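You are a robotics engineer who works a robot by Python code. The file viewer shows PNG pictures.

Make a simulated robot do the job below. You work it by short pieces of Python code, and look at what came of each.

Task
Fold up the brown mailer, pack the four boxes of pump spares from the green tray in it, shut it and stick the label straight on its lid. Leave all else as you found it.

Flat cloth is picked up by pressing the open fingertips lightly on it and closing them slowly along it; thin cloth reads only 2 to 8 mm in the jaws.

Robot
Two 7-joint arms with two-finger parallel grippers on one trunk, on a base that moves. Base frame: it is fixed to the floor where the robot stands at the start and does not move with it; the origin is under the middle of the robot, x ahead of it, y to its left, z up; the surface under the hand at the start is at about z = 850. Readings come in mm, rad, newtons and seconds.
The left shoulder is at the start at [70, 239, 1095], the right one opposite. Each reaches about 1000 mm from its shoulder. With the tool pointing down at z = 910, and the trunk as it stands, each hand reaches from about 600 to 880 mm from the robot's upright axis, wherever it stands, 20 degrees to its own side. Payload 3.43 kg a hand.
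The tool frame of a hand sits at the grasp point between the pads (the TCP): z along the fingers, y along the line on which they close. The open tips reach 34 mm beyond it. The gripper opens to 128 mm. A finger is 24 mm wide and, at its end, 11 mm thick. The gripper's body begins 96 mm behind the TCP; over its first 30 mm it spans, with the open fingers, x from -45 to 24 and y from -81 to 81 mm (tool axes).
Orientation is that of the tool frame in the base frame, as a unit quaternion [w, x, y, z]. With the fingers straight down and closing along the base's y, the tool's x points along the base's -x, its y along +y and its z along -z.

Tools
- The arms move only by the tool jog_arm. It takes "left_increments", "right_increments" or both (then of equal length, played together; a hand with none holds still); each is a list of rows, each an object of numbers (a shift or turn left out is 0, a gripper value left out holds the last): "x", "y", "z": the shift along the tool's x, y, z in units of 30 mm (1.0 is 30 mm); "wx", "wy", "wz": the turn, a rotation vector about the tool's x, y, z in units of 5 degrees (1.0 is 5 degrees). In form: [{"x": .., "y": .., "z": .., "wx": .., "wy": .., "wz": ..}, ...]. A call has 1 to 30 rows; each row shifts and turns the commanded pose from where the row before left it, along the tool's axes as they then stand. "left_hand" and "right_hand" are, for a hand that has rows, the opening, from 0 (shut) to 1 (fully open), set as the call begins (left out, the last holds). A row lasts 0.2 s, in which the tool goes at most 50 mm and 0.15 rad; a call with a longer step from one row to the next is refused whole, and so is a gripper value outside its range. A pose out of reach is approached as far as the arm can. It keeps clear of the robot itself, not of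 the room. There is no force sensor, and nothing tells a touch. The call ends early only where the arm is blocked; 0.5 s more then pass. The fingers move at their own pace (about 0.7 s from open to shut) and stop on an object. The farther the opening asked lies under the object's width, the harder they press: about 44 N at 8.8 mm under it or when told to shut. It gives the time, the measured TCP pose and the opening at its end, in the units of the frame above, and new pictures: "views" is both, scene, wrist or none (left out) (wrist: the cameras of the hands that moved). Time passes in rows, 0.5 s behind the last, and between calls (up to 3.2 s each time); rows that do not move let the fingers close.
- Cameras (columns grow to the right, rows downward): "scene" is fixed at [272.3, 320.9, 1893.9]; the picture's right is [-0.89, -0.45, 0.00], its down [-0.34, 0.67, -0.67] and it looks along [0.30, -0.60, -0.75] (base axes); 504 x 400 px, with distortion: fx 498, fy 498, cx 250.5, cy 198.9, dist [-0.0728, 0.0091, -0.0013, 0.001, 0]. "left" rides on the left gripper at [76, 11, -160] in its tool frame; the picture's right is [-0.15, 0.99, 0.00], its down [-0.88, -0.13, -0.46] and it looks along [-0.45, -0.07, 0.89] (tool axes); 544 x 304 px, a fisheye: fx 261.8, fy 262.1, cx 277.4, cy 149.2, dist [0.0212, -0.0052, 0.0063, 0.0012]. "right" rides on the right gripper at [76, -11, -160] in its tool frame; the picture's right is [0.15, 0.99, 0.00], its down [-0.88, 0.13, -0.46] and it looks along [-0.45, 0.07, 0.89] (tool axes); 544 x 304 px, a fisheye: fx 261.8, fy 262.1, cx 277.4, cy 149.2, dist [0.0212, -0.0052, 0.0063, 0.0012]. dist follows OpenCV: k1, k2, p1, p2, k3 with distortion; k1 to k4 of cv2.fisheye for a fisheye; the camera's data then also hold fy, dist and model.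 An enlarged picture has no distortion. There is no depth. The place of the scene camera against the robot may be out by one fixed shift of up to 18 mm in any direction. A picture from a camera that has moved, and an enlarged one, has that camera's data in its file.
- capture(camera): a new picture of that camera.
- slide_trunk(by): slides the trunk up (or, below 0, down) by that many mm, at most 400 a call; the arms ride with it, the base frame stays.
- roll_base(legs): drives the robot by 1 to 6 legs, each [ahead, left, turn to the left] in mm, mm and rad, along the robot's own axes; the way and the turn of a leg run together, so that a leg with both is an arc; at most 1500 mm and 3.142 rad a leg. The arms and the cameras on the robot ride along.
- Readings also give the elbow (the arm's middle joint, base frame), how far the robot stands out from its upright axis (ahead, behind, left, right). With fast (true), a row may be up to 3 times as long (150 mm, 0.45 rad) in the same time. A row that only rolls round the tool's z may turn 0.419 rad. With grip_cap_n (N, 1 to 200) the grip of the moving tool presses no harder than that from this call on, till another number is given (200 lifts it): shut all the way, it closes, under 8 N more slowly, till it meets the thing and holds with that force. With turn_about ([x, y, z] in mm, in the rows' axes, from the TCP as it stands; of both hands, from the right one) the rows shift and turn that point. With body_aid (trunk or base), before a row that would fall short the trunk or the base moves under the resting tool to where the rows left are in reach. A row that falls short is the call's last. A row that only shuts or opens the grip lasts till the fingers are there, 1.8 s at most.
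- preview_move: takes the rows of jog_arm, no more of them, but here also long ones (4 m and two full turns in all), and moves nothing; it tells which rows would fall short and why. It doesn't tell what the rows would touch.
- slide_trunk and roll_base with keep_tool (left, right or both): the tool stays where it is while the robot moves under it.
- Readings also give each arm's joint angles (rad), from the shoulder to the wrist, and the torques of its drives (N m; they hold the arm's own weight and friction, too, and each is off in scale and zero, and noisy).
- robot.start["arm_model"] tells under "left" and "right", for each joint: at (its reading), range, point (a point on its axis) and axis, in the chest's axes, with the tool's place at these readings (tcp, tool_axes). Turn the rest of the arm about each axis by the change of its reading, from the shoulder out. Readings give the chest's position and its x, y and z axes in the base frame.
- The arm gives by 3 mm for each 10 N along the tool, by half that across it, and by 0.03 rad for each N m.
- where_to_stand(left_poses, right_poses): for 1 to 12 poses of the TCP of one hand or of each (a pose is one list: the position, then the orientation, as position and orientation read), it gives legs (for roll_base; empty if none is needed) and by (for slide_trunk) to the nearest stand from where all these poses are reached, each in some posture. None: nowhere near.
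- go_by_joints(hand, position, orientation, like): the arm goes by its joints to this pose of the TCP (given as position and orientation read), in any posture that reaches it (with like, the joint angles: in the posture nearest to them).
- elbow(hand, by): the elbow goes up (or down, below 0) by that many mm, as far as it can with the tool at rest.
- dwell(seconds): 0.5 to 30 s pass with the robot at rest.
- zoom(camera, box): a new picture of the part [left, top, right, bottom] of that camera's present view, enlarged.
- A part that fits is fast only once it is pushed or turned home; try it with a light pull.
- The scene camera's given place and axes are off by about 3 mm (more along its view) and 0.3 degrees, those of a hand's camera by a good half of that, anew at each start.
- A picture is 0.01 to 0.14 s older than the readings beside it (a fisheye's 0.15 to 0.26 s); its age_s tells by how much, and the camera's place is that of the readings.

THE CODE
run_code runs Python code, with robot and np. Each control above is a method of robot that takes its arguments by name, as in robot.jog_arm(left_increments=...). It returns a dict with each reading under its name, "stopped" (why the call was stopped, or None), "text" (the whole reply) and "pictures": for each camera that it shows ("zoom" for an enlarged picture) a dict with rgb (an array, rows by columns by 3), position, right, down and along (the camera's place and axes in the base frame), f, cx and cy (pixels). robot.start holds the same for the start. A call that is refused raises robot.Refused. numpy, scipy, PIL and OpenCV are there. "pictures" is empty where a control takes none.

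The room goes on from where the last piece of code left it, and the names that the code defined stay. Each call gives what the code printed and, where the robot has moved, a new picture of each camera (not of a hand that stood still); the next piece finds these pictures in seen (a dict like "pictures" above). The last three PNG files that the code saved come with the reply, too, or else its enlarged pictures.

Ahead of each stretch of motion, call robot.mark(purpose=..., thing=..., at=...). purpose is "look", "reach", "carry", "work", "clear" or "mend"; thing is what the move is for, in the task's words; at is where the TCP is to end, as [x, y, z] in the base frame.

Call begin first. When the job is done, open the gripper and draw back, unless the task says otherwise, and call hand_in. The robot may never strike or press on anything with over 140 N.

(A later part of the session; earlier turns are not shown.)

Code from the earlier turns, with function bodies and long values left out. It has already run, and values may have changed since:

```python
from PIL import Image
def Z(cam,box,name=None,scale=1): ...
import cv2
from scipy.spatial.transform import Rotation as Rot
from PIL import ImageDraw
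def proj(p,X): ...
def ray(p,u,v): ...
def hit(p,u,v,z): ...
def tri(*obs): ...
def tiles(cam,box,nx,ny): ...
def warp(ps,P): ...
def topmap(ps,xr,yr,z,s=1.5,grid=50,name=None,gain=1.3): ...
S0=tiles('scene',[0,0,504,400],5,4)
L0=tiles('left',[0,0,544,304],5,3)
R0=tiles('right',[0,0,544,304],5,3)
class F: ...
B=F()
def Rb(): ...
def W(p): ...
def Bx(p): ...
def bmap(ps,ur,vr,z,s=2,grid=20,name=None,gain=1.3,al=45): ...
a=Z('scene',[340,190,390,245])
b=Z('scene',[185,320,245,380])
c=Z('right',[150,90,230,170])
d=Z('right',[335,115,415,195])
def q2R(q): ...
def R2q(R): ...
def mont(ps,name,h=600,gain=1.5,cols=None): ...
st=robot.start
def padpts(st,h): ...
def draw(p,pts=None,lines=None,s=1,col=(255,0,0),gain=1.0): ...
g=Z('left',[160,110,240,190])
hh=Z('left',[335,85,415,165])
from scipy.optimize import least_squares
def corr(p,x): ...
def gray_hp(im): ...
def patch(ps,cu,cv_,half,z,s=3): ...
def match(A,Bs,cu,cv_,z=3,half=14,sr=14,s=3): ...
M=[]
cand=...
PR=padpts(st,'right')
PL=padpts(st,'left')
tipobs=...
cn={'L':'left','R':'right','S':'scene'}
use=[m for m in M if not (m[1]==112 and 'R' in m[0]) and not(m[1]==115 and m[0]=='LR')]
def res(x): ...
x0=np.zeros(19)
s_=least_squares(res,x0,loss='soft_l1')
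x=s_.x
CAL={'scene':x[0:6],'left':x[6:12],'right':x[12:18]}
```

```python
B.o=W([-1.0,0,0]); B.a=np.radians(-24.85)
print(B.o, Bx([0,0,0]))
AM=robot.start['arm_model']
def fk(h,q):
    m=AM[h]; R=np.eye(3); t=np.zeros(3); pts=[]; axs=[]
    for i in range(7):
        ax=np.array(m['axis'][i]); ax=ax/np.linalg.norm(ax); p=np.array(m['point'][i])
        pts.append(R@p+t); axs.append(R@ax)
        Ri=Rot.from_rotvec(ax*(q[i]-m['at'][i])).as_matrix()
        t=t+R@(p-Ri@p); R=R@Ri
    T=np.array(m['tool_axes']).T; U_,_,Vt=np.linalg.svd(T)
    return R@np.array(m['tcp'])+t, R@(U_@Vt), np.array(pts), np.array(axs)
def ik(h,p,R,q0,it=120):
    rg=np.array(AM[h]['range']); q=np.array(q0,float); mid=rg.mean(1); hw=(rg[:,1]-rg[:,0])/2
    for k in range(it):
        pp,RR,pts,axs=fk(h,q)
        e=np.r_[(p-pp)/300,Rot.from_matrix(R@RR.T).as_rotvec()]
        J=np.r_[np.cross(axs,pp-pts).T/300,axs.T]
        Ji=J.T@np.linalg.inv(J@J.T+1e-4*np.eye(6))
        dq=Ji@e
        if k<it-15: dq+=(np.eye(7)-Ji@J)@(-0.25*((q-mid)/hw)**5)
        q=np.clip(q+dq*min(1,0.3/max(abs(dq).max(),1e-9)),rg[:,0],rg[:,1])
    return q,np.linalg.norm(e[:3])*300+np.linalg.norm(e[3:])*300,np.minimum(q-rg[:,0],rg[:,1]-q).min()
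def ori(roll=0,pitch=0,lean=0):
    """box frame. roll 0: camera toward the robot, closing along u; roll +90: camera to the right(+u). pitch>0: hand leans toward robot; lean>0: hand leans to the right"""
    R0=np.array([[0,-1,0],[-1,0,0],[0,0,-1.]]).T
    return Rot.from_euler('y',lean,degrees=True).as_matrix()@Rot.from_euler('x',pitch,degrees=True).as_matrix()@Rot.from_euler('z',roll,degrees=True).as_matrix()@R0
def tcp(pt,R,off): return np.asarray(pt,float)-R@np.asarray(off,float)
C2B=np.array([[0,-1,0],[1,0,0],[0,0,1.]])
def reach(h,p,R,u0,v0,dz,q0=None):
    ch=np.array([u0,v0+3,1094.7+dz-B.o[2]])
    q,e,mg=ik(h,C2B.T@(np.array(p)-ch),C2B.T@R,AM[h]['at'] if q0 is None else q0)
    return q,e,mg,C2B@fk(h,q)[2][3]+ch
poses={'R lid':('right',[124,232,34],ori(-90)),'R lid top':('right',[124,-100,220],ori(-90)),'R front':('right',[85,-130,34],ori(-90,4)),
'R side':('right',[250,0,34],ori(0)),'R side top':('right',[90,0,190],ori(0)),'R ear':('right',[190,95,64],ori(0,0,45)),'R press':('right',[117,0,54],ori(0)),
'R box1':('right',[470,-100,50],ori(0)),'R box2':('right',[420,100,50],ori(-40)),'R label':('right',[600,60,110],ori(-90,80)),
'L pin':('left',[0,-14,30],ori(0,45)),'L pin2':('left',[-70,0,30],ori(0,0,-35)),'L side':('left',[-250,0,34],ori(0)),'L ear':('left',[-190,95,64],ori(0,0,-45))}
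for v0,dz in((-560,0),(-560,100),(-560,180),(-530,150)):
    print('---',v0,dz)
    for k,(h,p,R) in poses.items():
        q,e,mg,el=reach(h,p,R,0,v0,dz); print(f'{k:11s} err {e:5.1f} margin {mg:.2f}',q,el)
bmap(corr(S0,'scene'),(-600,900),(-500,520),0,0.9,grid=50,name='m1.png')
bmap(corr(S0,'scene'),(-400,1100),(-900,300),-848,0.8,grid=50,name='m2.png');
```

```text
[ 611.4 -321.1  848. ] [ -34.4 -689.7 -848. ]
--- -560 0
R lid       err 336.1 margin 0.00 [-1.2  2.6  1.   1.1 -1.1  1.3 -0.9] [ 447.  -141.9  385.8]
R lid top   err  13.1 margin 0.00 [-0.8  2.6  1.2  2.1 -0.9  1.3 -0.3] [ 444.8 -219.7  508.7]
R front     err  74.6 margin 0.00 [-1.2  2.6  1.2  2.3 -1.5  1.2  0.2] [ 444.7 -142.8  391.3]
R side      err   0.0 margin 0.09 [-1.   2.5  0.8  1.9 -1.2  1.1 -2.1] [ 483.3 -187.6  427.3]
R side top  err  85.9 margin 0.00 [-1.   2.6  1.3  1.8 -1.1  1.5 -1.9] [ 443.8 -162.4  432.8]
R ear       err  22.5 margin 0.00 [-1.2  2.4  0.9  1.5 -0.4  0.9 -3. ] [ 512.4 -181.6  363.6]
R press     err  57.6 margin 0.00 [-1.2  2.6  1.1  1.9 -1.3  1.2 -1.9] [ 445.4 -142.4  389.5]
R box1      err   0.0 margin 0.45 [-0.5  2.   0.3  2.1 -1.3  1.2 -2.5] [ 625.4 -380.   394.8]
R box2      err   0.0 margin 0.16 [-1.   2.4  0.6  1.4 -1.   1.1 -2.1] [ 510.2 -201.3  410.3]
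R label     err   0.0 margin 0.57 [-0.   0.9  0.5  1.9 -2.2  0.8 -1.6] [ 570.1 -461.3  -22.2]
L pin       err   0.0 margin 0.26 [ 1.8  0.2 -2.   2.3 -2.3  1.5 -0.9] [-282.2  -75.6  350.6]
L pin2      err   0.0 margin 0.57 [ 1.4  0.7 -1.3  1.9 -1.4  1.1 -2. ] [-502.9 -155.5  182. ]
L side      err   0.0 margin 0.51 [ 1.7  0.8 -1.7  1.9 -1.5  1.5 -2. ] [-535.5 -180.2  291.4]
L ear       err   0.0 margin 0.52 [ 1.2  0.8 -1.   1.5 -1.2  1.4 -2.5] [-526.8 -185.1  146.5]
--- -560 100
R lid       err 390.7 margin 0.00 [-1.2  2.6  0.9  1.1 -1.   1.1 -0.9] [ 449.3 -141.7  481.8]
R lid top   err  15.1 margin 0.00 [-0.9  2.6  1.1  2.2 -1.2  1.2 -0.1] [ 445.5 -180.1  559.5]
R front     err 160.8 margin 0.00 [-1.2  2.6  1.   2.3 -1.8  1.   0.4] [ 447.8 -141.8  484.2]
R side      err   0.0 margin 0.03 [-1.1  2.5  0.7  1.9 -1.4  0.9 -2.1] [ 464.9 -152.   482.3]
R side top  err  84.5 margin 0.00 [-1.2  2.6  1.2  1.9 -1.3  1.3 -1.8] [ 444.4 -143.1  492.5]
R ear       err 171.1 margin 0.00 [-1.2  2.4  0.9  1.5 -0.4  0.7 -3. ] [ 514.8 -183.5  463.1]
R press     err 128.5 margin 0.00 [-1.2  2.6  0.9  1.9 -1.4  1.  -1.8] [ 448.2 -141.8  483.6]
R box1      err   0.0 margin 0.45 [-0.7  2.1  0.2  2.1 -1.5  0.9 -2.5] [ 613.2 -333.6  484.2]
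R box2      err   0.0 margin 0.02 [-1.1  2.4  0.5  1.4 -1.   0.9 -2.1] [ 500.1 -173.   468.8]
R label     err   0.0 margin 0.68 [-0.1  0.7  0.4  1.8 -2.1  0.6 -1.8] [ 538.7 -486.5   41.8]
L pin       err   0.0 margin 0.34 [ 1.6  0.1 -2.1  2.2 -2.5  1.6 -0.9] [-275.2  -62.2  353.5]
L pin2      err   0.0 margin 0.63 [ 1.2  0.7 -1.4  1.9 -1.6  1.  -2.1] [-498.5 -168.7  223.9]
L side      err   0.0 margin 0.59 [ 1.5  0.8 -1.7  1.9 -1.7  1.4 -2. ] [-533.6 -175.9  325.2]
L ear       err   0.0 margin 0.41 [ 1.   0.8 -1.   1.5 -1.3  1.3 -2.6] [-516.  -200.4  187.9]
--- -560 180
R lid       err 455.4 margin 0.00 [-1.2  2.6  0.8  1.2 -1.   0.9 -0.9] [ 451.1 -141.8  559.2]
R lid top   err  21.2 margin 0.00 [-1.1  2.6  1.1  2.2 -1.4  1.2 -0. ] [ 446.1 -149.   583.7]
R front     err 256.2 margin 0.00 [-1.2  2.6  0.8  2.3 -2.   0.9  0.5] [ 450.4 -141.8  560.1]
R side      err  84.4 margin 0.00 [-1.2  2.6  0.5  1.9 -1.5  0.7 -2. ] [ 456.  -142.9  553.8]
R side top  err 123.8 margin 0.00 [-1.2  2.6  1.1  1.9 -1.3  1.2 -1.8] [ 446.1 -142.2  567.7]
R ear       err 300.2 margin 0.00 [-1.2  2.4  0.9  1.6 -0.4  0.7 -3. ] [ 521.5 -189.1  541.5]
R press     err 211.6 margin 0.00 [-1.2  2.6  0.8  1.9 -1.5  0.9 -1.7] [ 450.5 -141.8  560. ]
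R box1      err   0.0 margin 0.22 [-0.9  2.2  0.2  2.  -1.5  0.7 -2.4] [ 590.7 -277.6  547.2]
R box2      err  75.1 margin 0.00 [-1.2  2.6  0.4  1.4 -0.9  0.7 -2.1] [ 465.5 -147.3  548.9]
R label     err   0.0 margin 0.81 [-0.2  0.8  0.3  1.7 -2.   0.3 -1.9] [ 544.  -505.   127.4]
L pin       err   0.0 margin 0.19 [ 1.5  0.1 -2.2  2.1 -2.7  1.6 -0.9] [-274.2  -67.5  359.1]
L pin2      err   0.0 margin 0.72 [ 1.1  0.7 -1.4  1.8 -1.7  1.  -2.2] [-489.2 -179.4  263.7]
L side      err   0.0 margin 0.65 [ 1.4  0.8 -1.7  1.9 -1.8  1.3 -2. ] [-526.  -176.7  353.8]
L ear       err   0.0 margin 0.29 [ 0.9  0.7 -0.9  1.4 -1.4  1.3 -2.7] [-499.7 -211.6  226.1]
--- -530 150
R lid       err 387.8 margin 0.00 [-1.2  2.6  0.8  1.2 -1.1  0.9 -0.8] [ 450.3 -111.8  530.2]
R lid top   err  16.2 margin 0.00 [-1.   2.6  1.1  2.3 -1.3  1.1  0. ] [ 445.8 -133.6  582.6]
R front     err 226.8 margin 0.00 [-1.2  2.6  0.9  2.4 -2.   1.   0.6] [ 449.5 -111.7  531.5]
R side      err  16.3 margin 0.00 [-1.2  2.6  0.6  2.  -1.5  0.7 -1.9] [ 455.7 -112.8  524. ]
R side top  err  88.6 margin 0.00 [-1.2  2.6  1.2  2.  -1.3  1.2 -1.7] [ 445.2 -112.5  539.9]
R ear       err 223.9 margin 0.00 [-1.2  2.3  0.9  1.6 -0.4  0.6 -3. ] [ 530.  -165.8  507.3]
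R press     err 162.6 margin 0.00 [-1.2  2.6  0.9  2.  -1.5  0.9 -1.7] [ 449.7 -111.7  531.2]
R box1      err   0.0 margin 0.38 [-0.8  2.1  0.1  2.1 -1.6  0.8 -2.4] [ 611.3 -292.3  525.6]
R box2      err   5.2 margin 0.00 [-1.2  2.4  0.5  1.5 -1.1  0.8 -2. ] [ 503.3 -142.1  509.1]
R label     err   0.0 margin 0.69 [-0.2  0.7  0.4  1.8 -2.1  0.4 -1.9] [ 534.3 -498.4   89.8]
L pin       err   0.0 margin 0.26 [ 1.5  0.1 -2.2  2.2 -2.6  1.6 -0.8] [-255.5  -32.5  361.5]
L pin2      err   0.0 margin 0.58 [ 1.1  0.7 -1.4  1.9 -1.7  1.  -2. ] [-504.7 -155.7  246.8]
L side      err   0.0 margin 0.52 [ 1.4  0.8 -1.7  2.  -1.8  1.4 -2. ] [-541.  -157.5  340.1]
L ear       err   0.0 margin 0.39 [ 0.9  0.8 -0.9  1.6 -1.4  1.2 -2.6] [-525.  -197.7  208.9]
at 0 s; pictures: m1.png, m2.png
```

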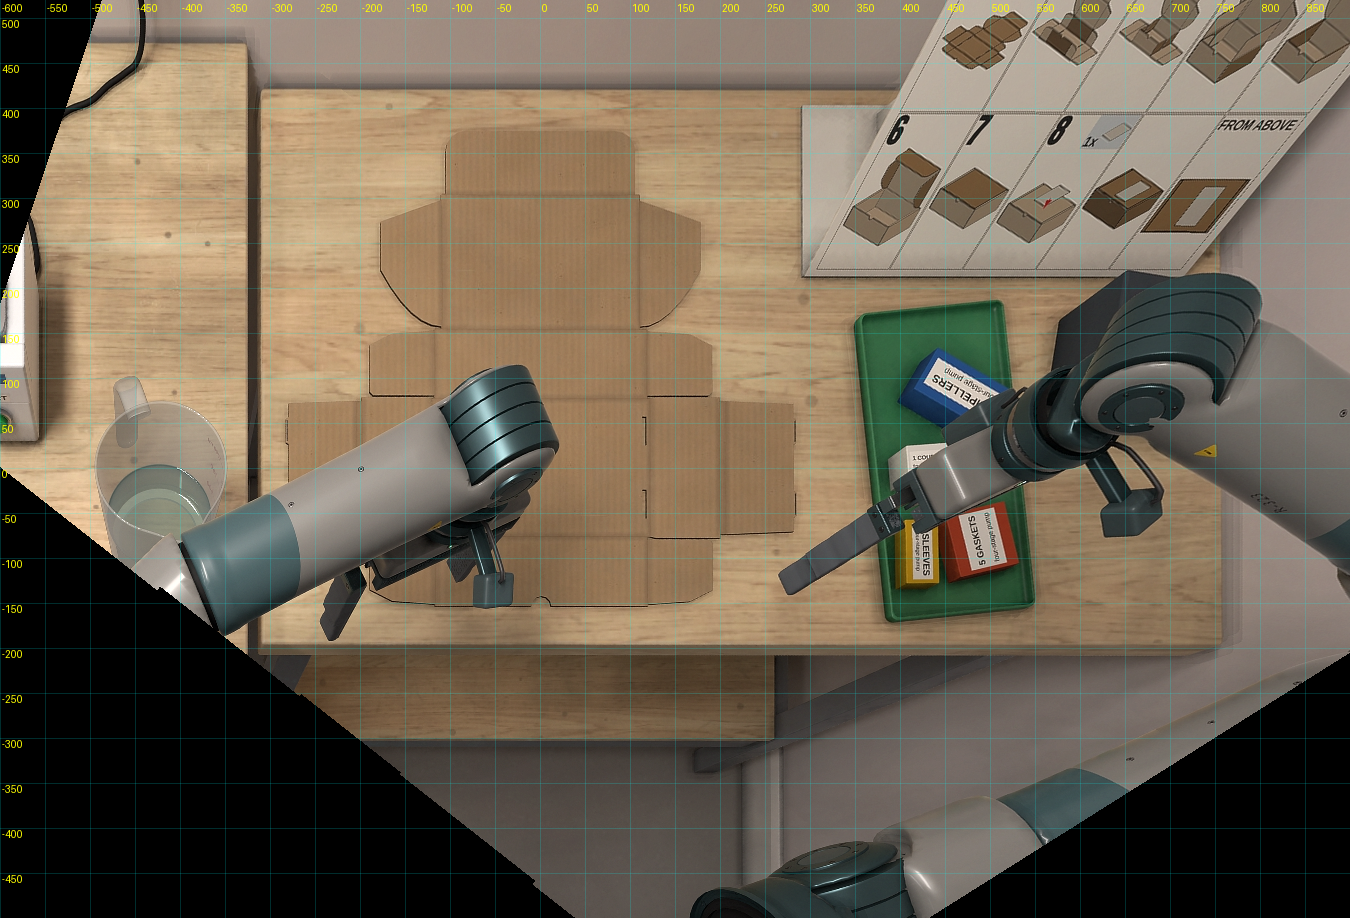

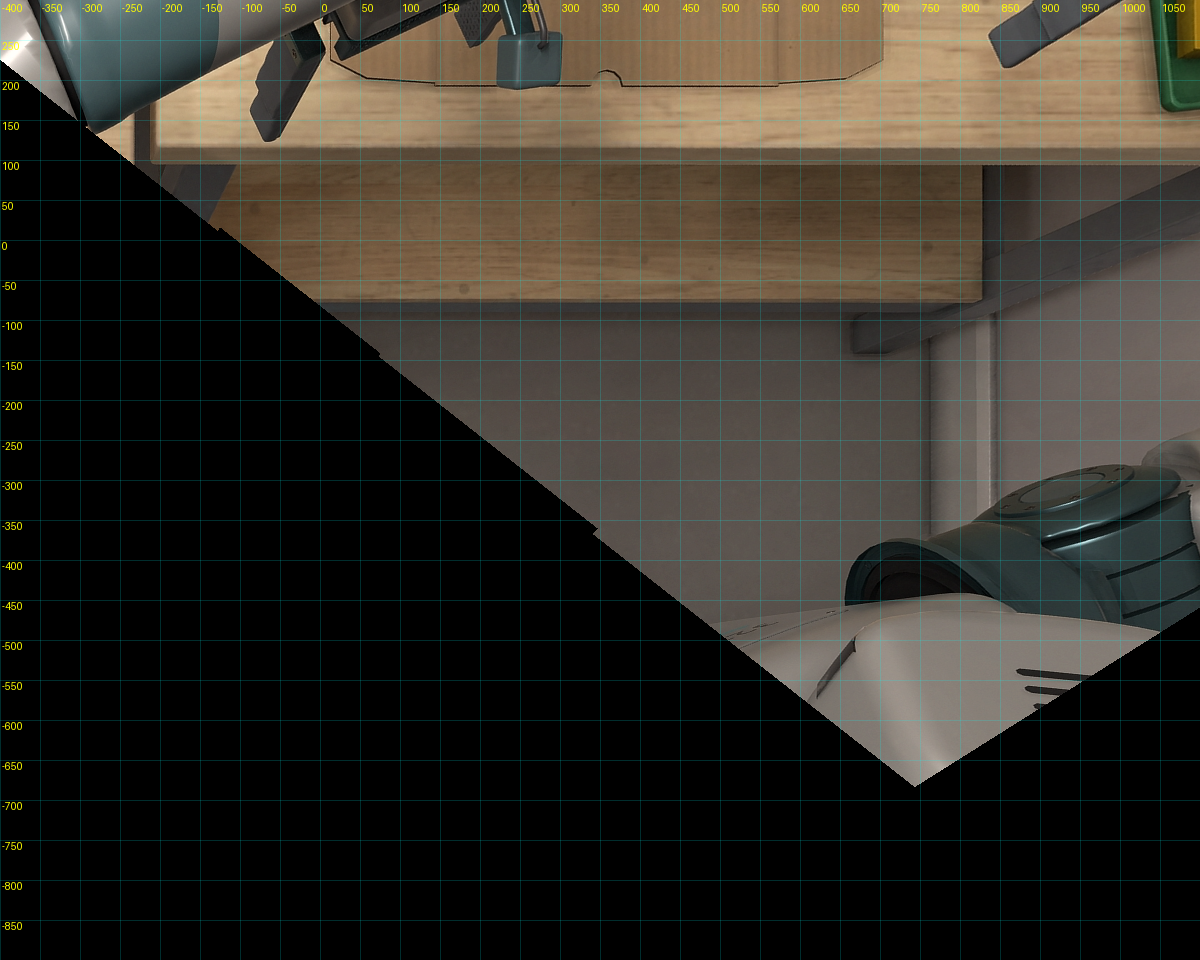

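```python
qL=np.array(AM['left']['at'])
print(fk('right',qL)[:2],fk('left',qL)[:2])
def reach(h,p,R,u0,v0,dz,q0=None):
    ch=np.array([u0,v0+3,1094.7+dz-B.o[2]])
    q,e,mg=ik(h,C2B.T@(np.array(p)-ch),C2B.T@R,[1.4,0.7,-1.3,1.7,-1.4,1.3,-1.5] if q0 is None else q0)
    return q,e,mg,C2B@fk(h,q)[2][3]+ch
for u0,v0,dz in((-20,-560,0),(-20,-560,100),(-20,-560,180)):
    print('---',v0,dz)
    for k,(h,p,R) in poses.items():
        q,e,mg,el=reach(h,p,R,u0,v0,dz); print(f'{k:11s} err {e:5.1f} margin {mg:.2f}',q,el)
def wpose(p,R): return [float(v) for v in W(p)]+R2q(Rb()@R)
r=robot.where_to_stand(left_poses=[wpose(p,R) for k,(h,p,R) in poses.items() if h=='left'],right_poses=[wpose(p,R) for k,(h,p,R) in poses.items() if h=='right' and 'label' not in k])
print(r['text'])
r=robot.preview_move(right_increments=[{'x':-1}]); print(r)
```

```text
(array([ 511.7,   66.1, -101.5]), array([[-1.,  0.,  0.],
       [ 0.,  1., -0.],
       [-0., -0., -1.]])) (array([ 511.7,  -62. , -101.2]), array([[-1.,  0.,  0.],
       [-0.,  1., -0.],
       [-0., -0., -1.]]))
--- -560 0
R lid       err   0.0 margin 0.47 [ 1.6  0.2 -1.7  0.8 -1.4  1.5 -1. ] [281.8 -66.9 278. ]
R lid top   err   0.0 margin 0.44 [ 2.2  0.7 -1.7  2.1 -1.1  1.6 -0.2] [ 450.2 -187.9  444.4]
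R front     err   0.0 margin 0.18 [ 1.8  0.6 -1.8  2.3 -1.5  1.4  0.2] [ 417.2 -118.4  325.3]
R side      err   0.0 margin 0.50 [ 1.7  0.9 -1.7  1.9 -1.5  1.5 -2.1] [ 525.9 -194.6  288.9]
R side top  err   0.0 margin 0.45 [ 2.   0.5 -1.7  1.8 -1.2  1.6 -1.9] [ 397.9 -139.5  417. ]
R ear       err   0.0 margin 0.48 [ 1.2  0.8 -1.   1.5 -1.2  1.4 -2.5] [ 511.1 -194.   146.8]
R press     err   0.0 margin 0.55 [ 1.8  0.6 -1.7  1.9 -1.4  1.5 -1.9] [ 429.7 -124.6  321.8]
R box1      err   0.0 margin 0.34 [ 1.6  1.4 -1.5  2.  -1.5  1.7 -2.5] [ 635.6 -393.   252.6]
R box2      err   0.0 margin 0.44 [ 1.7  0.9 -1.7  1.4 -1.5  1.6 -2. ] [ 544.2 -214.5  285.8]
R label     err  44.5 margin 0.00 [ 2.5  1.8 -2.6  1.9 -2.8  0.2 -0.5] [ 641.  -507.6  179.6]
L pin       err   0.0 margin 0.30 [ 1.9  0.1 -2.   2.2 -2.3  1.5 -0.9] [-279.7  -75.   354.7]
L pin2      err   0.0 margin 0.58 [ 1.4  0.7 -1.4  1.9 -1.5  1.1 -2. ] [-508.6 -144.5  183.8]
L side      err   0.0 margin 0.52 [ 1.7  0.8 -1.7  1.9 -1.5  1.5 -2. ] [-542.2 -168.6  294.3]
L ear       err   0.0 margin 0.56 [ 1.2  0.8 -1.   1.6 -1.2  1.3 -2.4] [-538.8 -177.6  147. ]
--- -560 100
R lid       err   0.0 margin 0.57 [ 1.5  0.2 -1.7  0.8 -1.5  1.4 -1. ] [276.8 -66.5 313.5]
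R lid top   err   0.0 margin 0.32 [ 2.   0.7 -1.7  2.2 -1.3  1.5 -0.1] [ 456.1 -158.6  479.3]
R front     err   0.0 margin 0.20 [ 1.5  0.6 -1.8  2.3 -1.8  1.4  0.2] [ 415.6 -109.9  329.9]
R side      err   0.0 margin 0.59 [ 1.5  0.9 -1.7  1.9 -1.7  1.4 -2.1] [ 523.9 -190.6  325.1]
R side top  err   0.0 margin 0.53 [ 1.9  0.5 -1.7  1.9 -1.3  1.5 -1.8] [ 405.7 -118.6  450.9]
R ear       err   0.0 margin 0.36 [ 1.   0.8 -0.9  1.5 -1.3  1.3 -2.6] [ 499.5 -208.7  188.3]
R press     err   0.0 margin 0.60 [ 1.6  0.6 -1.8  1.9 -1.6  1.4 -1.8] [ 429.  -116.8  347.9]
R box1      err   0.0 margin 0.47 [ 1.3  1.4 -1.4  2.  -1.7  1.5 -2.5] [ 634.9 -392.9  323.7]
R box2      err   0.0 margin 0.56 [ 1.5  0.9 -1.6  1.4 -1.6  1.4 -2. ] [ 543.6 -211.8  329.3]
R label     err 453.5 margin 0.00 [ 1.3  1.6 -1.9  2.  -2.9  0.6  0.7] [ 646.1 -469.7  333.2]
L pin       err   0.0 margin 0.37 [ 1.6  0.1 -2.1  2.1 -2.5  1.6 -0.9] [-272.4  -61.1  357.6]
L pin2      err   0.0 margin 0.63 [ 1.2  0.7 -1.4  1.9 -1.6  1.  -2. ] [-504.5 -157.9  224.3]
L side      err   0.0 margin 0.59 [ 1.5  0.8 -1.7  1.9 -1.7  1.4 -2. ] [-540.3 -164.1  326.4]
L ear       err   0.0 margin 0.44 [ 1.   0.7 -1.   1.5 -1.3  1.3 -2.6] [-528.6 -193.3  188.4]
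--- -560 180
R lid       err   0.0 margin 0.57 [ 1.4  0.2 -1.6  0.7 -1.6  1.4 -1.1] [255.  -71.3 341.9]
R lid top   err   0.0 margin 0.28 [ 1.8  0.7 -1.7  2.2 -1.5  1.4 -0. ] [ 457.  -141.   497.4]
R front     err   0.0 margin 0.27 [ 1.3  0.6 -1.8  2.2 -2.   1.4  0.2] [ 416.  -121.6  333.3]
R side      err   0.0 margin 0.66 [ 1.3  0.8 -1.7  1.9 -1.8  1.3 -2.1] [ 516.  -190.4  355.7]
R side top  err   0.0 margin 0.58 [ 1.7  0.5 -1.8  1.9 -1.5  1.4 -1.8] [ 407.1 -107.8  472.5]
R ear       err   0.0 margin 0.24 [ 0.9  0.7 -0.9  1.4 -1.4  1.3 -2.8] [ 482.5 -219.   226.7]
R press     err   0.0 margin 0.65 [ 1.4  0.6 -1.8  1.8 -1.8  1.4 -1.8] [ 423.8 -118.6  368.5]
R box1      err   0.0 margin 0.47 [ 1.1  1.4 -1.4  2.  -1.8  1.3 -2.5] [ 630.2 -382.9  379.1]
R box2      err   0.0 margin 0.66 [ 1.3  0.9 -1.6  1.4 -1.7  1.3 -2. ] [ 534.8 -208.2  364.8]
R label     err   0.0 margin 0.86 [-0.2  0.9  0.2  1.7 -2.   0.2 -1.9] [ 555.  -507.3  162.9]
L pin       err   0.0 margin 0.22 [ 1.5  0.1 -2.2  2.  -2.6  1.5 -0.9] [-271.6  -65.8  362.2]
L pin2      err   0.0 margin 0.72 [ 1.1  0.7 -1.4  1.8 -1.7  0.9 -2.1] [-495.5 -169.3  263.1]
L side      err   0.0 margin 0.65 [ 1.4  0.8 -1.7  1.9 -1.8  1.3 -2. ] [-533.  -165.5  353.4]
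L ear       err   0.0 margin 0.32 [ 0.9  0.7 -1.   1.4 -1.4  1.2 -2.7] [-512.8 -205.2  226.4]
legs: [[150.0, -75.0, 0.0], [0.0, 0.0, -0.262]]
by: -100.0
{'stopped': None, 'text': 'every row is in reach', 'every row is in reach': '', 'pictures': {}}
at 0 s; pictures: scene
```

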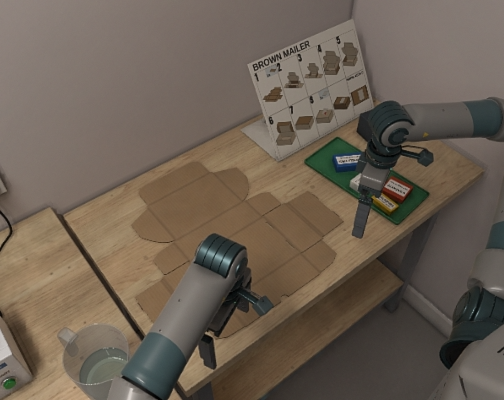

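```python
from scipy.interpolate import PchipInterpolator
from scipy.spatial.transform import Slerp
ST={'r':robot.start}; CMD={}
def meas(h,r=None):
    r=r or ST['r']; return np.array(r[h+'_position'],float), q2R(r[h+'_orientation'])
def sync(*hs):
    for h in hs: CMD[h]=meas(h)
sync('left','right')
def mb(h):
    p,R=meas(h); return Bx(p),Rb().T@R
def cb(h):
    p,R=CMD[h]; return Bx(p),Rb().T@R
def report(r):
    if 'left_position' in r: ST['r']=r
    r=ST['r']
    if r.get('stopped'): print('STOPPED',r['stopped'])
    for h in('left','right'):
        p,R=mb(h); pc,Rc=cb(h)
        print(h[0].upper(),'tcp',p,'meas-cmd',p-pc,np.degrees(Rot.from_matrix(R@Rc.T).as_rotvec()),'w',r[h+'_grip_width'],'elb',Bx(r[h+'_elbow']).round(),'q',np.array(r[h+'_joint angles']))
    print('t',r['t'],'chest',Bx(r['chest position']))
def dense(wps,smooth=True,N=400):
    P=np.array([w[0] for w in wps],float); Rs=Rot.from_matrix(np.array([w[1] for w in wps]))
    dd=np.maximum(np.maximum(np.linalg.norm(np.diff(P,axis=0),axis=1),(Rs[1:]*Rs[:-1].inv()).magnitude()*150),1e-3)
    s=np.r_[0,np.cumsum(dd)]; t=np.linspace(0,s[-1],N); t[-1]=s[-1]
    PP=PchipInterpolator(s,P)(t) if smooth and len(P)>2 else np.stack([np.interp(t,s,P[:,i]) for i in range(3)],1)
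    return PP,Slerp(s,Rs)(t)
def plan(h,wps,v=160,w=32,n=None,smooth=True,start=None,ease=0.5):
    PP,RR=dense([start or cb(h)]+list(wps),smooth)
    dt=np.maximum(np.linalg.norm(np.diff(PP,axis=0),axis=1)/v,np.degrees((RR[1:]*RR[:-1].inv()).magnitude())/w)+1e-9
    T=np.r_[0,np.cumsum(dt)]
    if n is None: n=max(2,int(np.ceil(T[-1]/0.2+2*ease)))
    k=np.ones(n)
    if n>=4: k[0]=k[-1]=1-ease
    tt=np.cumsum(k)/k.sum()*T[-1]; idx=np.interp(tt,T,np.arange(len(T)))
    Pn=np.stack([np.interp(idx,np.arange(len(T)),PP[:,i]) for i in range(3)],1)
    Rn=Slerp(np.arange(len(T)),RR)(np.minimum(idx,len(T)-1)).as_matrix()
    return list(zip(Pn,Rn))
def torows(h,seq,start=None):
    p,R=start or cb(h); rows=[]
    for q,Q in seq:
        d=R.T@(q-p)/30; wv=np.degrees(Rot.from_matrix(R.T@Q).as_rotvec())/5
        rows.append(dict(zip(('x','y','z','wx','wy','wz'),[round(float(a),5) for a in np.r_[d,wv]]))); p,R=q,Q
    return rows
def pad(seq,n,h): return list(seq)+[seq[-1] if len(seq) else cb(h)]*(n-len(seq))
def prev(L=None,R=None):
    n=max(len(L or []),len(R or [])); kw={}; ix=np.unique(np.linspace(0,n-1,min(n,30)).round().astype(int))
    for h,s in(('left',L),('right',R)):
        if s is not None: s=pad(s,n,h); kw[h+'_increments']=torows(h,[s[i] for i in ix])
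    t=robot.preview_move(**kw)['text']; print('preview:',t); return t.startswith('every row')
def go(L=None,R=None,lw=None,rw=None,**kw):
    n=max(len(L or []),len(R or []))
    if L is not None: L=pad(L,n,'left')
    if R is not None: R=pad(R,n,'right')
    for i in range(0,n,30):
        a=dict(kw)
        for h,s,w_ in(('left',L,lw),('right',R,rw)):
            if s is not None:
                a[h+'_increments']=torows(h,s[i:i+30])
                if w_ is not None and i==0: a[h+'_hand']=float(np.clip(w_/128,0,1))
        r=robot.jog_arm(**a)
        for h,s in(('left',L),('right',R)):
            if s is not None: q,Q=s[i:i+30][-1]; CMD[h]=(W(q),Rb()@Q)
        if r['stopped']: print(r['text']); break
    report(r); return r
def mark(purpose,thing,p): robot.mark(purpose=purpose,thing=thing,at=[round(float(a),1) for a in W(p)])
# mailer model: angles in degrees
ANG=dict(F=0,K=0,lid=0,flap=0,wR=0,wL=0,eFR=0,eFL=0,eKR=0,eKL=0,sR=0,sL=0,iR=0,iL=0)
def hinge(pt,ax,a):
    R=Rot.from_rotvec(np.array(ax,float)*np.radians(a)).as_matrix(); pt=np.array([pt[0],pt[1],0.8])
    return lambda X:(X-pt)@R.T+pt
def mailer(**kw):
    A=dict(ANG);A.update(kw); o={}
    def P(*xy): return np.array([[x,y,0.8] for x,y in xy],float)
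    o['base']=P((-120,-76.7),(120,-76.7),(120,76.7),(-120,76.7))
    hF=hinge((0,-76.7),(-1,0,0),A['F']); hK=hinge((0,76.7),(1,0,0),A['K']); hL=hinge((0,154),(1,0,0),A['lid']); hT=hinge((0,303),(1,0,0),A['flap'])
    o['F']=hF(P((-118.3,-76.7),(118.3,-76.7),(118.3,-153.7),(-118.3,-153.7)))
    o['K']=hK(P((-118.3,76.7),(118.3,76.7),(118.3,154),(-118.3,154)))
    o['lid']=hK(hL(P((-110,154),(110,154),(110,303),(-110,303))))
    o['flap']=hK(hL(hT(P((-105,303),(105,303),(105,353),(99,368),(83,375),(-83,375),(-99,368),(-105,353)))))
    for n,s in(('R',1),('L',-1)):
        m=np.array([s,1,1]); ax=(0,-s,0)
        o['w'+n]=hK(hL(hinge((110*s,0),ax,A['w'+n])(P((110,156),(120,157),(134,163),(148,174),(163,194),(178,220),(178,273),(110,296))*m)))
        e=P((118.3,80),(186,80),(190.5,84),(190.5,135.5),(165,149),(118.3,152))*m
        o['eK'+n]=hK(hinge((118.3*s,0),ax,A['eK'+n])(e)); o['eF'+n]=hF(hinge((118.3*s,0),ax,A['eF'+n])(e*[1,-1,1]))
        hS=hinge((120*s,0),ax,A['s'+n]); a1=min(A['i'+n]/2,90); h1=hinge((199*s,0),ax,a1); h2=hinge((204.5*s,0),ax,A['i'+n]-a1)
        o['s'+n]=hS(P((120,-78.3),(199,-78.3),(199,78.3),(120,78.3))*m)
        o['i'+n]=hS(h1(h2(P((204.5,-74.5),(280.3,-71),(280.3,71),(204.5,74.5))*m)))
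    return o
def mlines(o=None,keys=None):
    o=o or mailer(); return [W(np.r_[v,v[:1]]) for k,v in o.items() if keys is None or k in keys]
def gboxes(h,w):
    a=w/2; cy=11 if h=='left' else -11; bs={}
    for n,s in(('+',1),('-',-1)):
        for k,(x,t,z0,z1) in enumerate(((12,11,4,34),(14,16,-55,4),(17,18,-96,-55))):
            bs['f'+n+str(k)]=([-x,min(s*a,s*(a+t)),z0],[x,max(s*a,s*(a+t)),z1])
    yb=max(66,a+17); bs['body']=([-45,-yb,-126],[24,yb,-96]); bs['body2']=([-45,-60,-165],[34,60,-126]); bs['wrist']=([-48,-48,-285],[48,48,-165])
    bs['cam']=([30,cy-22,-195],[102,cy+22,-145]); return bs
def bdist(X,lo,hi):
    d=np.maximum(np.array(lo)-X,X-np.array(hi)); return np.linalg.norm(np.maximum(d,0),axis=-1)+np.minimum(d.max(-1),0)
def polypts(v,step=5):
    c=v.mean(0); out=[]
    for i in range(len(v)):
        a,b_=v[i],v[(i+1)%len(v)]; e=np.linspace(a,b_,max(2,int(np.linalg.norm(b_-a)/step)+1))
        for t in np.linspace(0,1,12): out.append(e*(1-t)+c*t)
    return np.concatenate(out)
def clear(h,pose,w,o=None,lim=12,skip=()):
    o=o or mailer(); p,R=pose; res=[]
    for k,v in o.items():
        if k in skip: continue
        X=(polypts(v)-p)@R; dd={n:bdist(X,*bx).min() for n,bx in gboxes(h,w).items()}; n=min(dd,key=dd.get)
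        if dd[n]<lim: res.append((k,n,round(float(dd[n]),1)))
    return res
def gpts(h,pose,w):
    p,R=pose; return np.concatenate([np.stack(np.meshgrid(*[np.linspace(lo[i],hi[i],5) for i in range(3)]),-1).reshape(-1,3) for lo,hi in gboxes(h,w).values()])@R.T+p
def hh_(pl,wl,pr,wr):
    X=(gpts('left',pl,wl)-pr[0])@pr[1]; Y=(gpts('right',pr,wr)-pl[0])@pl[1]
    return round(float(min(min(bdist(X,*bx).min() for bx in gboxes('right',wr).values()),min(bdist(Y,*bx).min() for bx in gboxes('left',wl).values()))),1)
# right arm posture change, trunk +100
q0=np.array(AM['right']['at']); tgt=np.array([640,-260,-110.]); Rt=C2B.T@ori(-90)
q1,e,mg=ik('right',tgt,Rt,[1.6,0.5,-1.6,1.4,-1.4,1.5,-1.]); print(q1,e,mg)
for t in np.linspace(0,1,8):
    p,R,pts,_=fk('right',q0+(q1-q0)*t); ch=np.array([3,-2,1194.7]); print(Bx(p+ch),R[:,2],Bx(pts[3]+ch))
draw(corr(robot.start['pictures']['scene'],'scene'),lines=mlines(),s=2.5,gain=1.4).save('m1.png')
```

```text
[ 1.9  0.7 -1.8  1.6 -1.3  1.6 -0.7] 4.5332554471302196e-13 0.4280687629658657
[ 231.  -171.8  294.8] [ 0. -0. -1.] [ 518.8 -343.3  480.5]
[ 234.5 -147.3  258.3] [ 0.   0.2 -1. ] [ 535.  -338.3  408. ]
[ 206.6 -119.8  220. ] [ 0.   0.3 -0.9] [ 523.8 -308.6  344.5]
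[151.8 -92.4 191.2] [-0.   0.4 -0.9] [ 488.4 -260.8  303.9]
[ 82.5 -69.  177.9] [-0.1  0.4 -0.9] [ 435.1 -206.   295.5]
[ 14.2 -49.4 180.5] [-0.1  0.4 -0.9] [ 371.7 -157.1  322.2]
[-38.7 -27.6 198.4] [-0.1  0.2 -1. ] [ 306.6 -126.1  380.4]
[-66.9   3.8 236.7] [-0. -0. -1.] [ 246.5 -122.5  461.3]
at 0 s; pictures: m1.png
```

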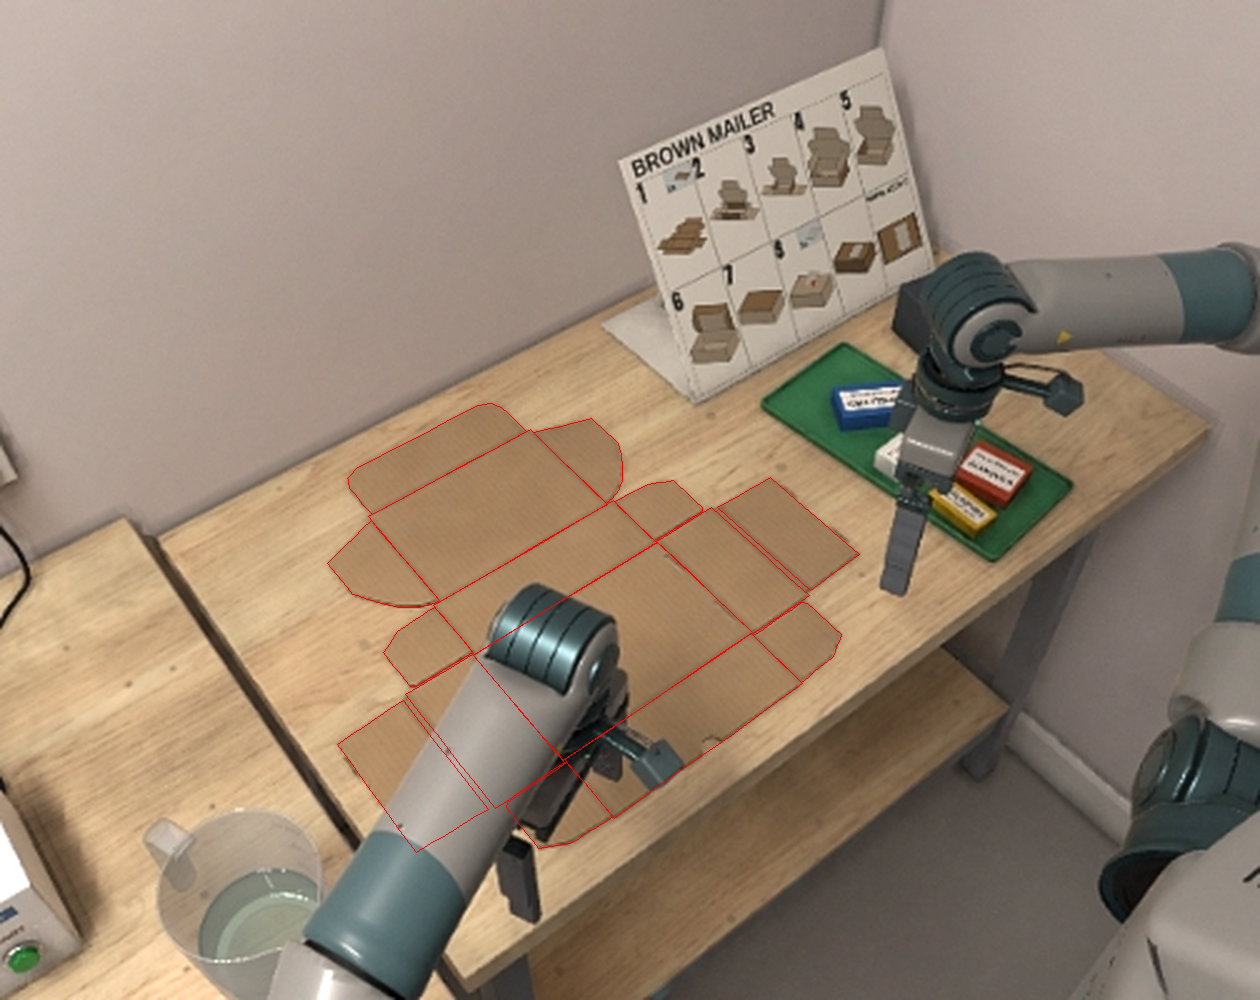

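```python
mark('reach','brown mailer',[210,120,170])
r=robot.slide_trunk(by=90); ST['r']=r; sync('left','right')
ch=np.array(r['chest position'])
tgt=np.array([680,-230,-165.]); Rt=C2B.T@ori(-90)
q1,e,mg=ik('right',tgt,Rt,[1.6,0.5,-1.6,1.4,-1.4,1.5,-1.]); print(q1,e,mg)
r=robot.go_by_joints(hand='right',position=[float(a) for a in tgt+ch],orientation=R2q(Rt),like=[float(a) for a in q1])
ST['r']=r; sync('left','right'); report(r); print(r['text'])
```

```text
[ 1.8  0.6 -1.8  1.5 -1.4  1.5 -0.7] 4.377624930383524e-13 0.4813556728967472
L tcp [-192.3 -191.9  231.2] meas-cmd [0. 0. 0.] [0. 0. 0.] w 127.6 elb [-483. -354.  401.] q [ 1.7  0.1 -1.4  1.7 -1.4  1.8 -1.5]
R tcp [-111.2   28.7  169.2] meas-cmd [0. 0. 0.] [0. 0. 0.] w 127.9 elb [ 201. -105.  407.] q [ 1.8  0.6 -1.7  1.5 -1.4  1.6 -0.7]
t 7.6 chest [ -34.8 -684.8  338.2]
t: 7.6
left_position: [518.1, -66.0, 1079.2]
left_orientation: [-0.001, 0.0, 1.0, 0.001]
left_grip_width: 127.6
left_joint angles: [1.705, 0.134, -1.375, 1.719, -1.407, 1.761, -1.529]
left_joint torques: [25.16, 3.66, 7.64, -3.57, 0.03, -0.16, -0.02]
left_elbow: [493.4, 266.1, 1249.3]
right_position: [684.2, -232.2, 1017.2]
right_orientation: [-0.002, 0.707, 0.708, 0.0]
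right_grip_width: 127.9
right_joint angles: [1.785, 0.618, -1.733, 1.475, -1.396, 1.55, -0.731]
right_joint torques: [32.0, -1.76, 10.17, -2.76, -0.1, 0.3, 0.02]
right_elbow: [432.2, -459.3, 1255.4]
trunk travel left (down, up): [-665.0, 275.0]
robot x, y, heading: [0.6, 1.9, 0.003]
stands out: [766.0, 299.0, 325.0, 542.0]
chest position: [4.7, -1.7, 1186.2]
chest axes: [[1.0, 0.0, -0.0047], [0.0, 1.0, 0.0011], [0.0047, -0.0011, 1.0]]
at 8 s; pictures: scene, right, left
```

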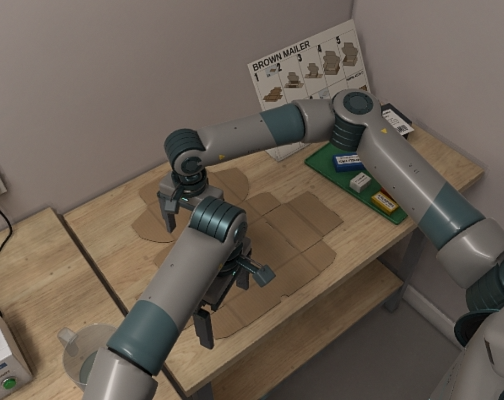

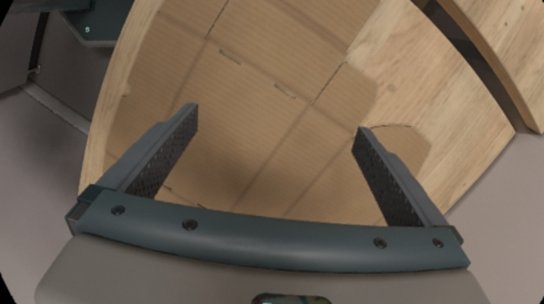

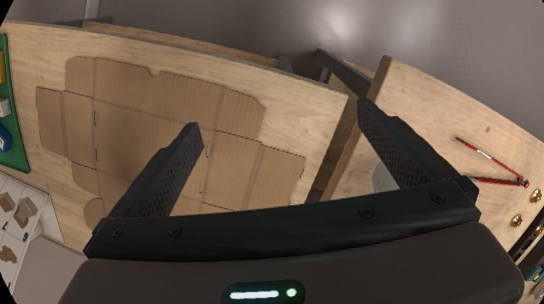

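```python
L1=tiles('left',[0,0,544,240],5,2); R1=tiles('right',[60,0,544,230],4,2); lab1=Z('scene',[365,95,425,145],'m1.png',2)
tp=W([-20,-560,0])[:2]; th=B.a
V=np.array([[np.sin(th)/th,-(1-np.cos(th))/th],[(1-np.cos(th))/th,np.sin(th)/th]]); al=np.linalg.solve(V,tp); print(tp,al,th)
mark('reach','brown mailer',[210,120,170])
r=robot.roll_base(legs=[[float(al[0]),float(al[1]),float(th)]])
ST['r']=r; sync('left','right'); report(r); print(r['robot x, y, heading'],r['stands out'])
```

```text
[111.7 -67.6] [124.6 -42.3] -0.43371431912059094
L tcp [ 42.1 -43.9 231.4] meas-cmd [0. 0. 0.] [0. 0. 0.] w 127.6 elb [-292.  -67.  402.] q [ 1.7  0.1 -1.4  1.7 -1.4  1.8 -1.5]
R tcp [207.8 123.4 170.1] meas-cmd [0. 0. 0.] [0. 0. 0.] w 127.9 elb [ 436. -127.  408.] q [ 1.8  0.6 -1.7  1.5 -1.4  1.6 -0.7]
t 10.0 chest [ -20.5 -556.5  336.9]
[110.5, -67.2, -0.43] [765.0, 299.0, 326.0, 542.0]
at 10 s; pictures: scene, right, left, m1.png
```

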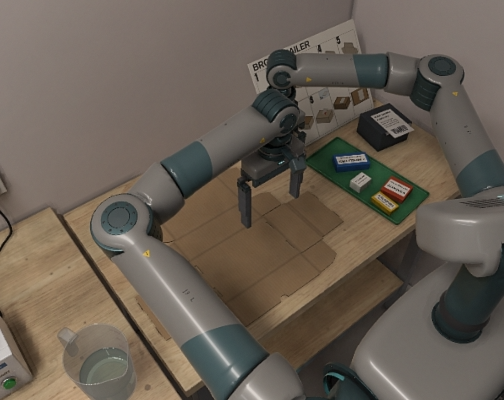

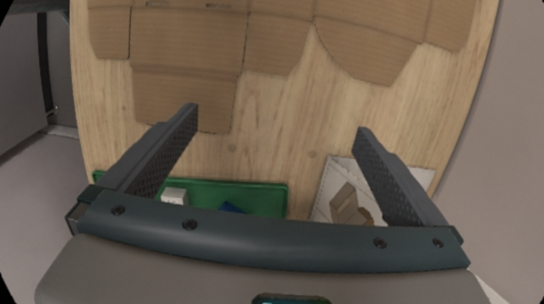

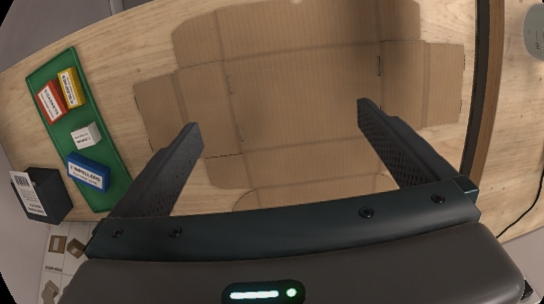

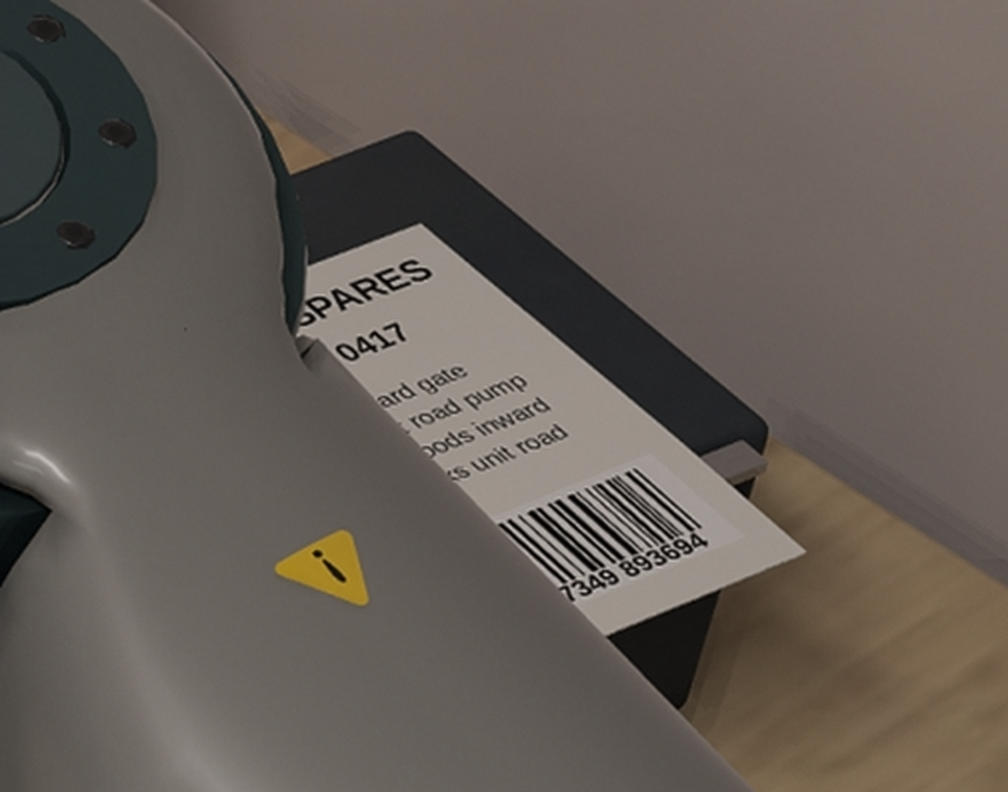

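```python
L2=tiles('left',[0,0,544,240],5,2); R2=tiles('right',[60,0,544,230],4,2)
lab2=Z('scene',[355,98,420,153]); tray2=Z('scene',[325,145,415,220]); labL2=Z('left',[0,160,80,235]); trayL2=Z('left',[20,50,140,205])
def bover(ps,ur,vr,z,s=2,name=None,o=None,gain=1.3,grid=50):
    im=bmap(ps,ur,vr,z,s,grid=grid,gain=gain,al=25); d=ImageDraw.Draw(im,'RGBA')
    for k,v in (o or mailer()).items():
        d.line([((x-ur[0])*s,(vr[1]-y)*s) for x,y,_ in np.r_[v,v[:1]]],fill=(255,0,0,150))
    if name: im.save(name)
    return im
bover(corr(L2,'left'),(-300,300),(-180,200),1.5,2.4,'m1.png')
bover(corr(R2,'right'),(40,300),(-170,390),1.5,2.4,'m2.png')
bover(corr(R1,'right'),(-300,100),(-170,300),1.5,2.4,'m3.png');
```

```text
at 10 s; pictures: m1.png, m2.png, m3.png
```

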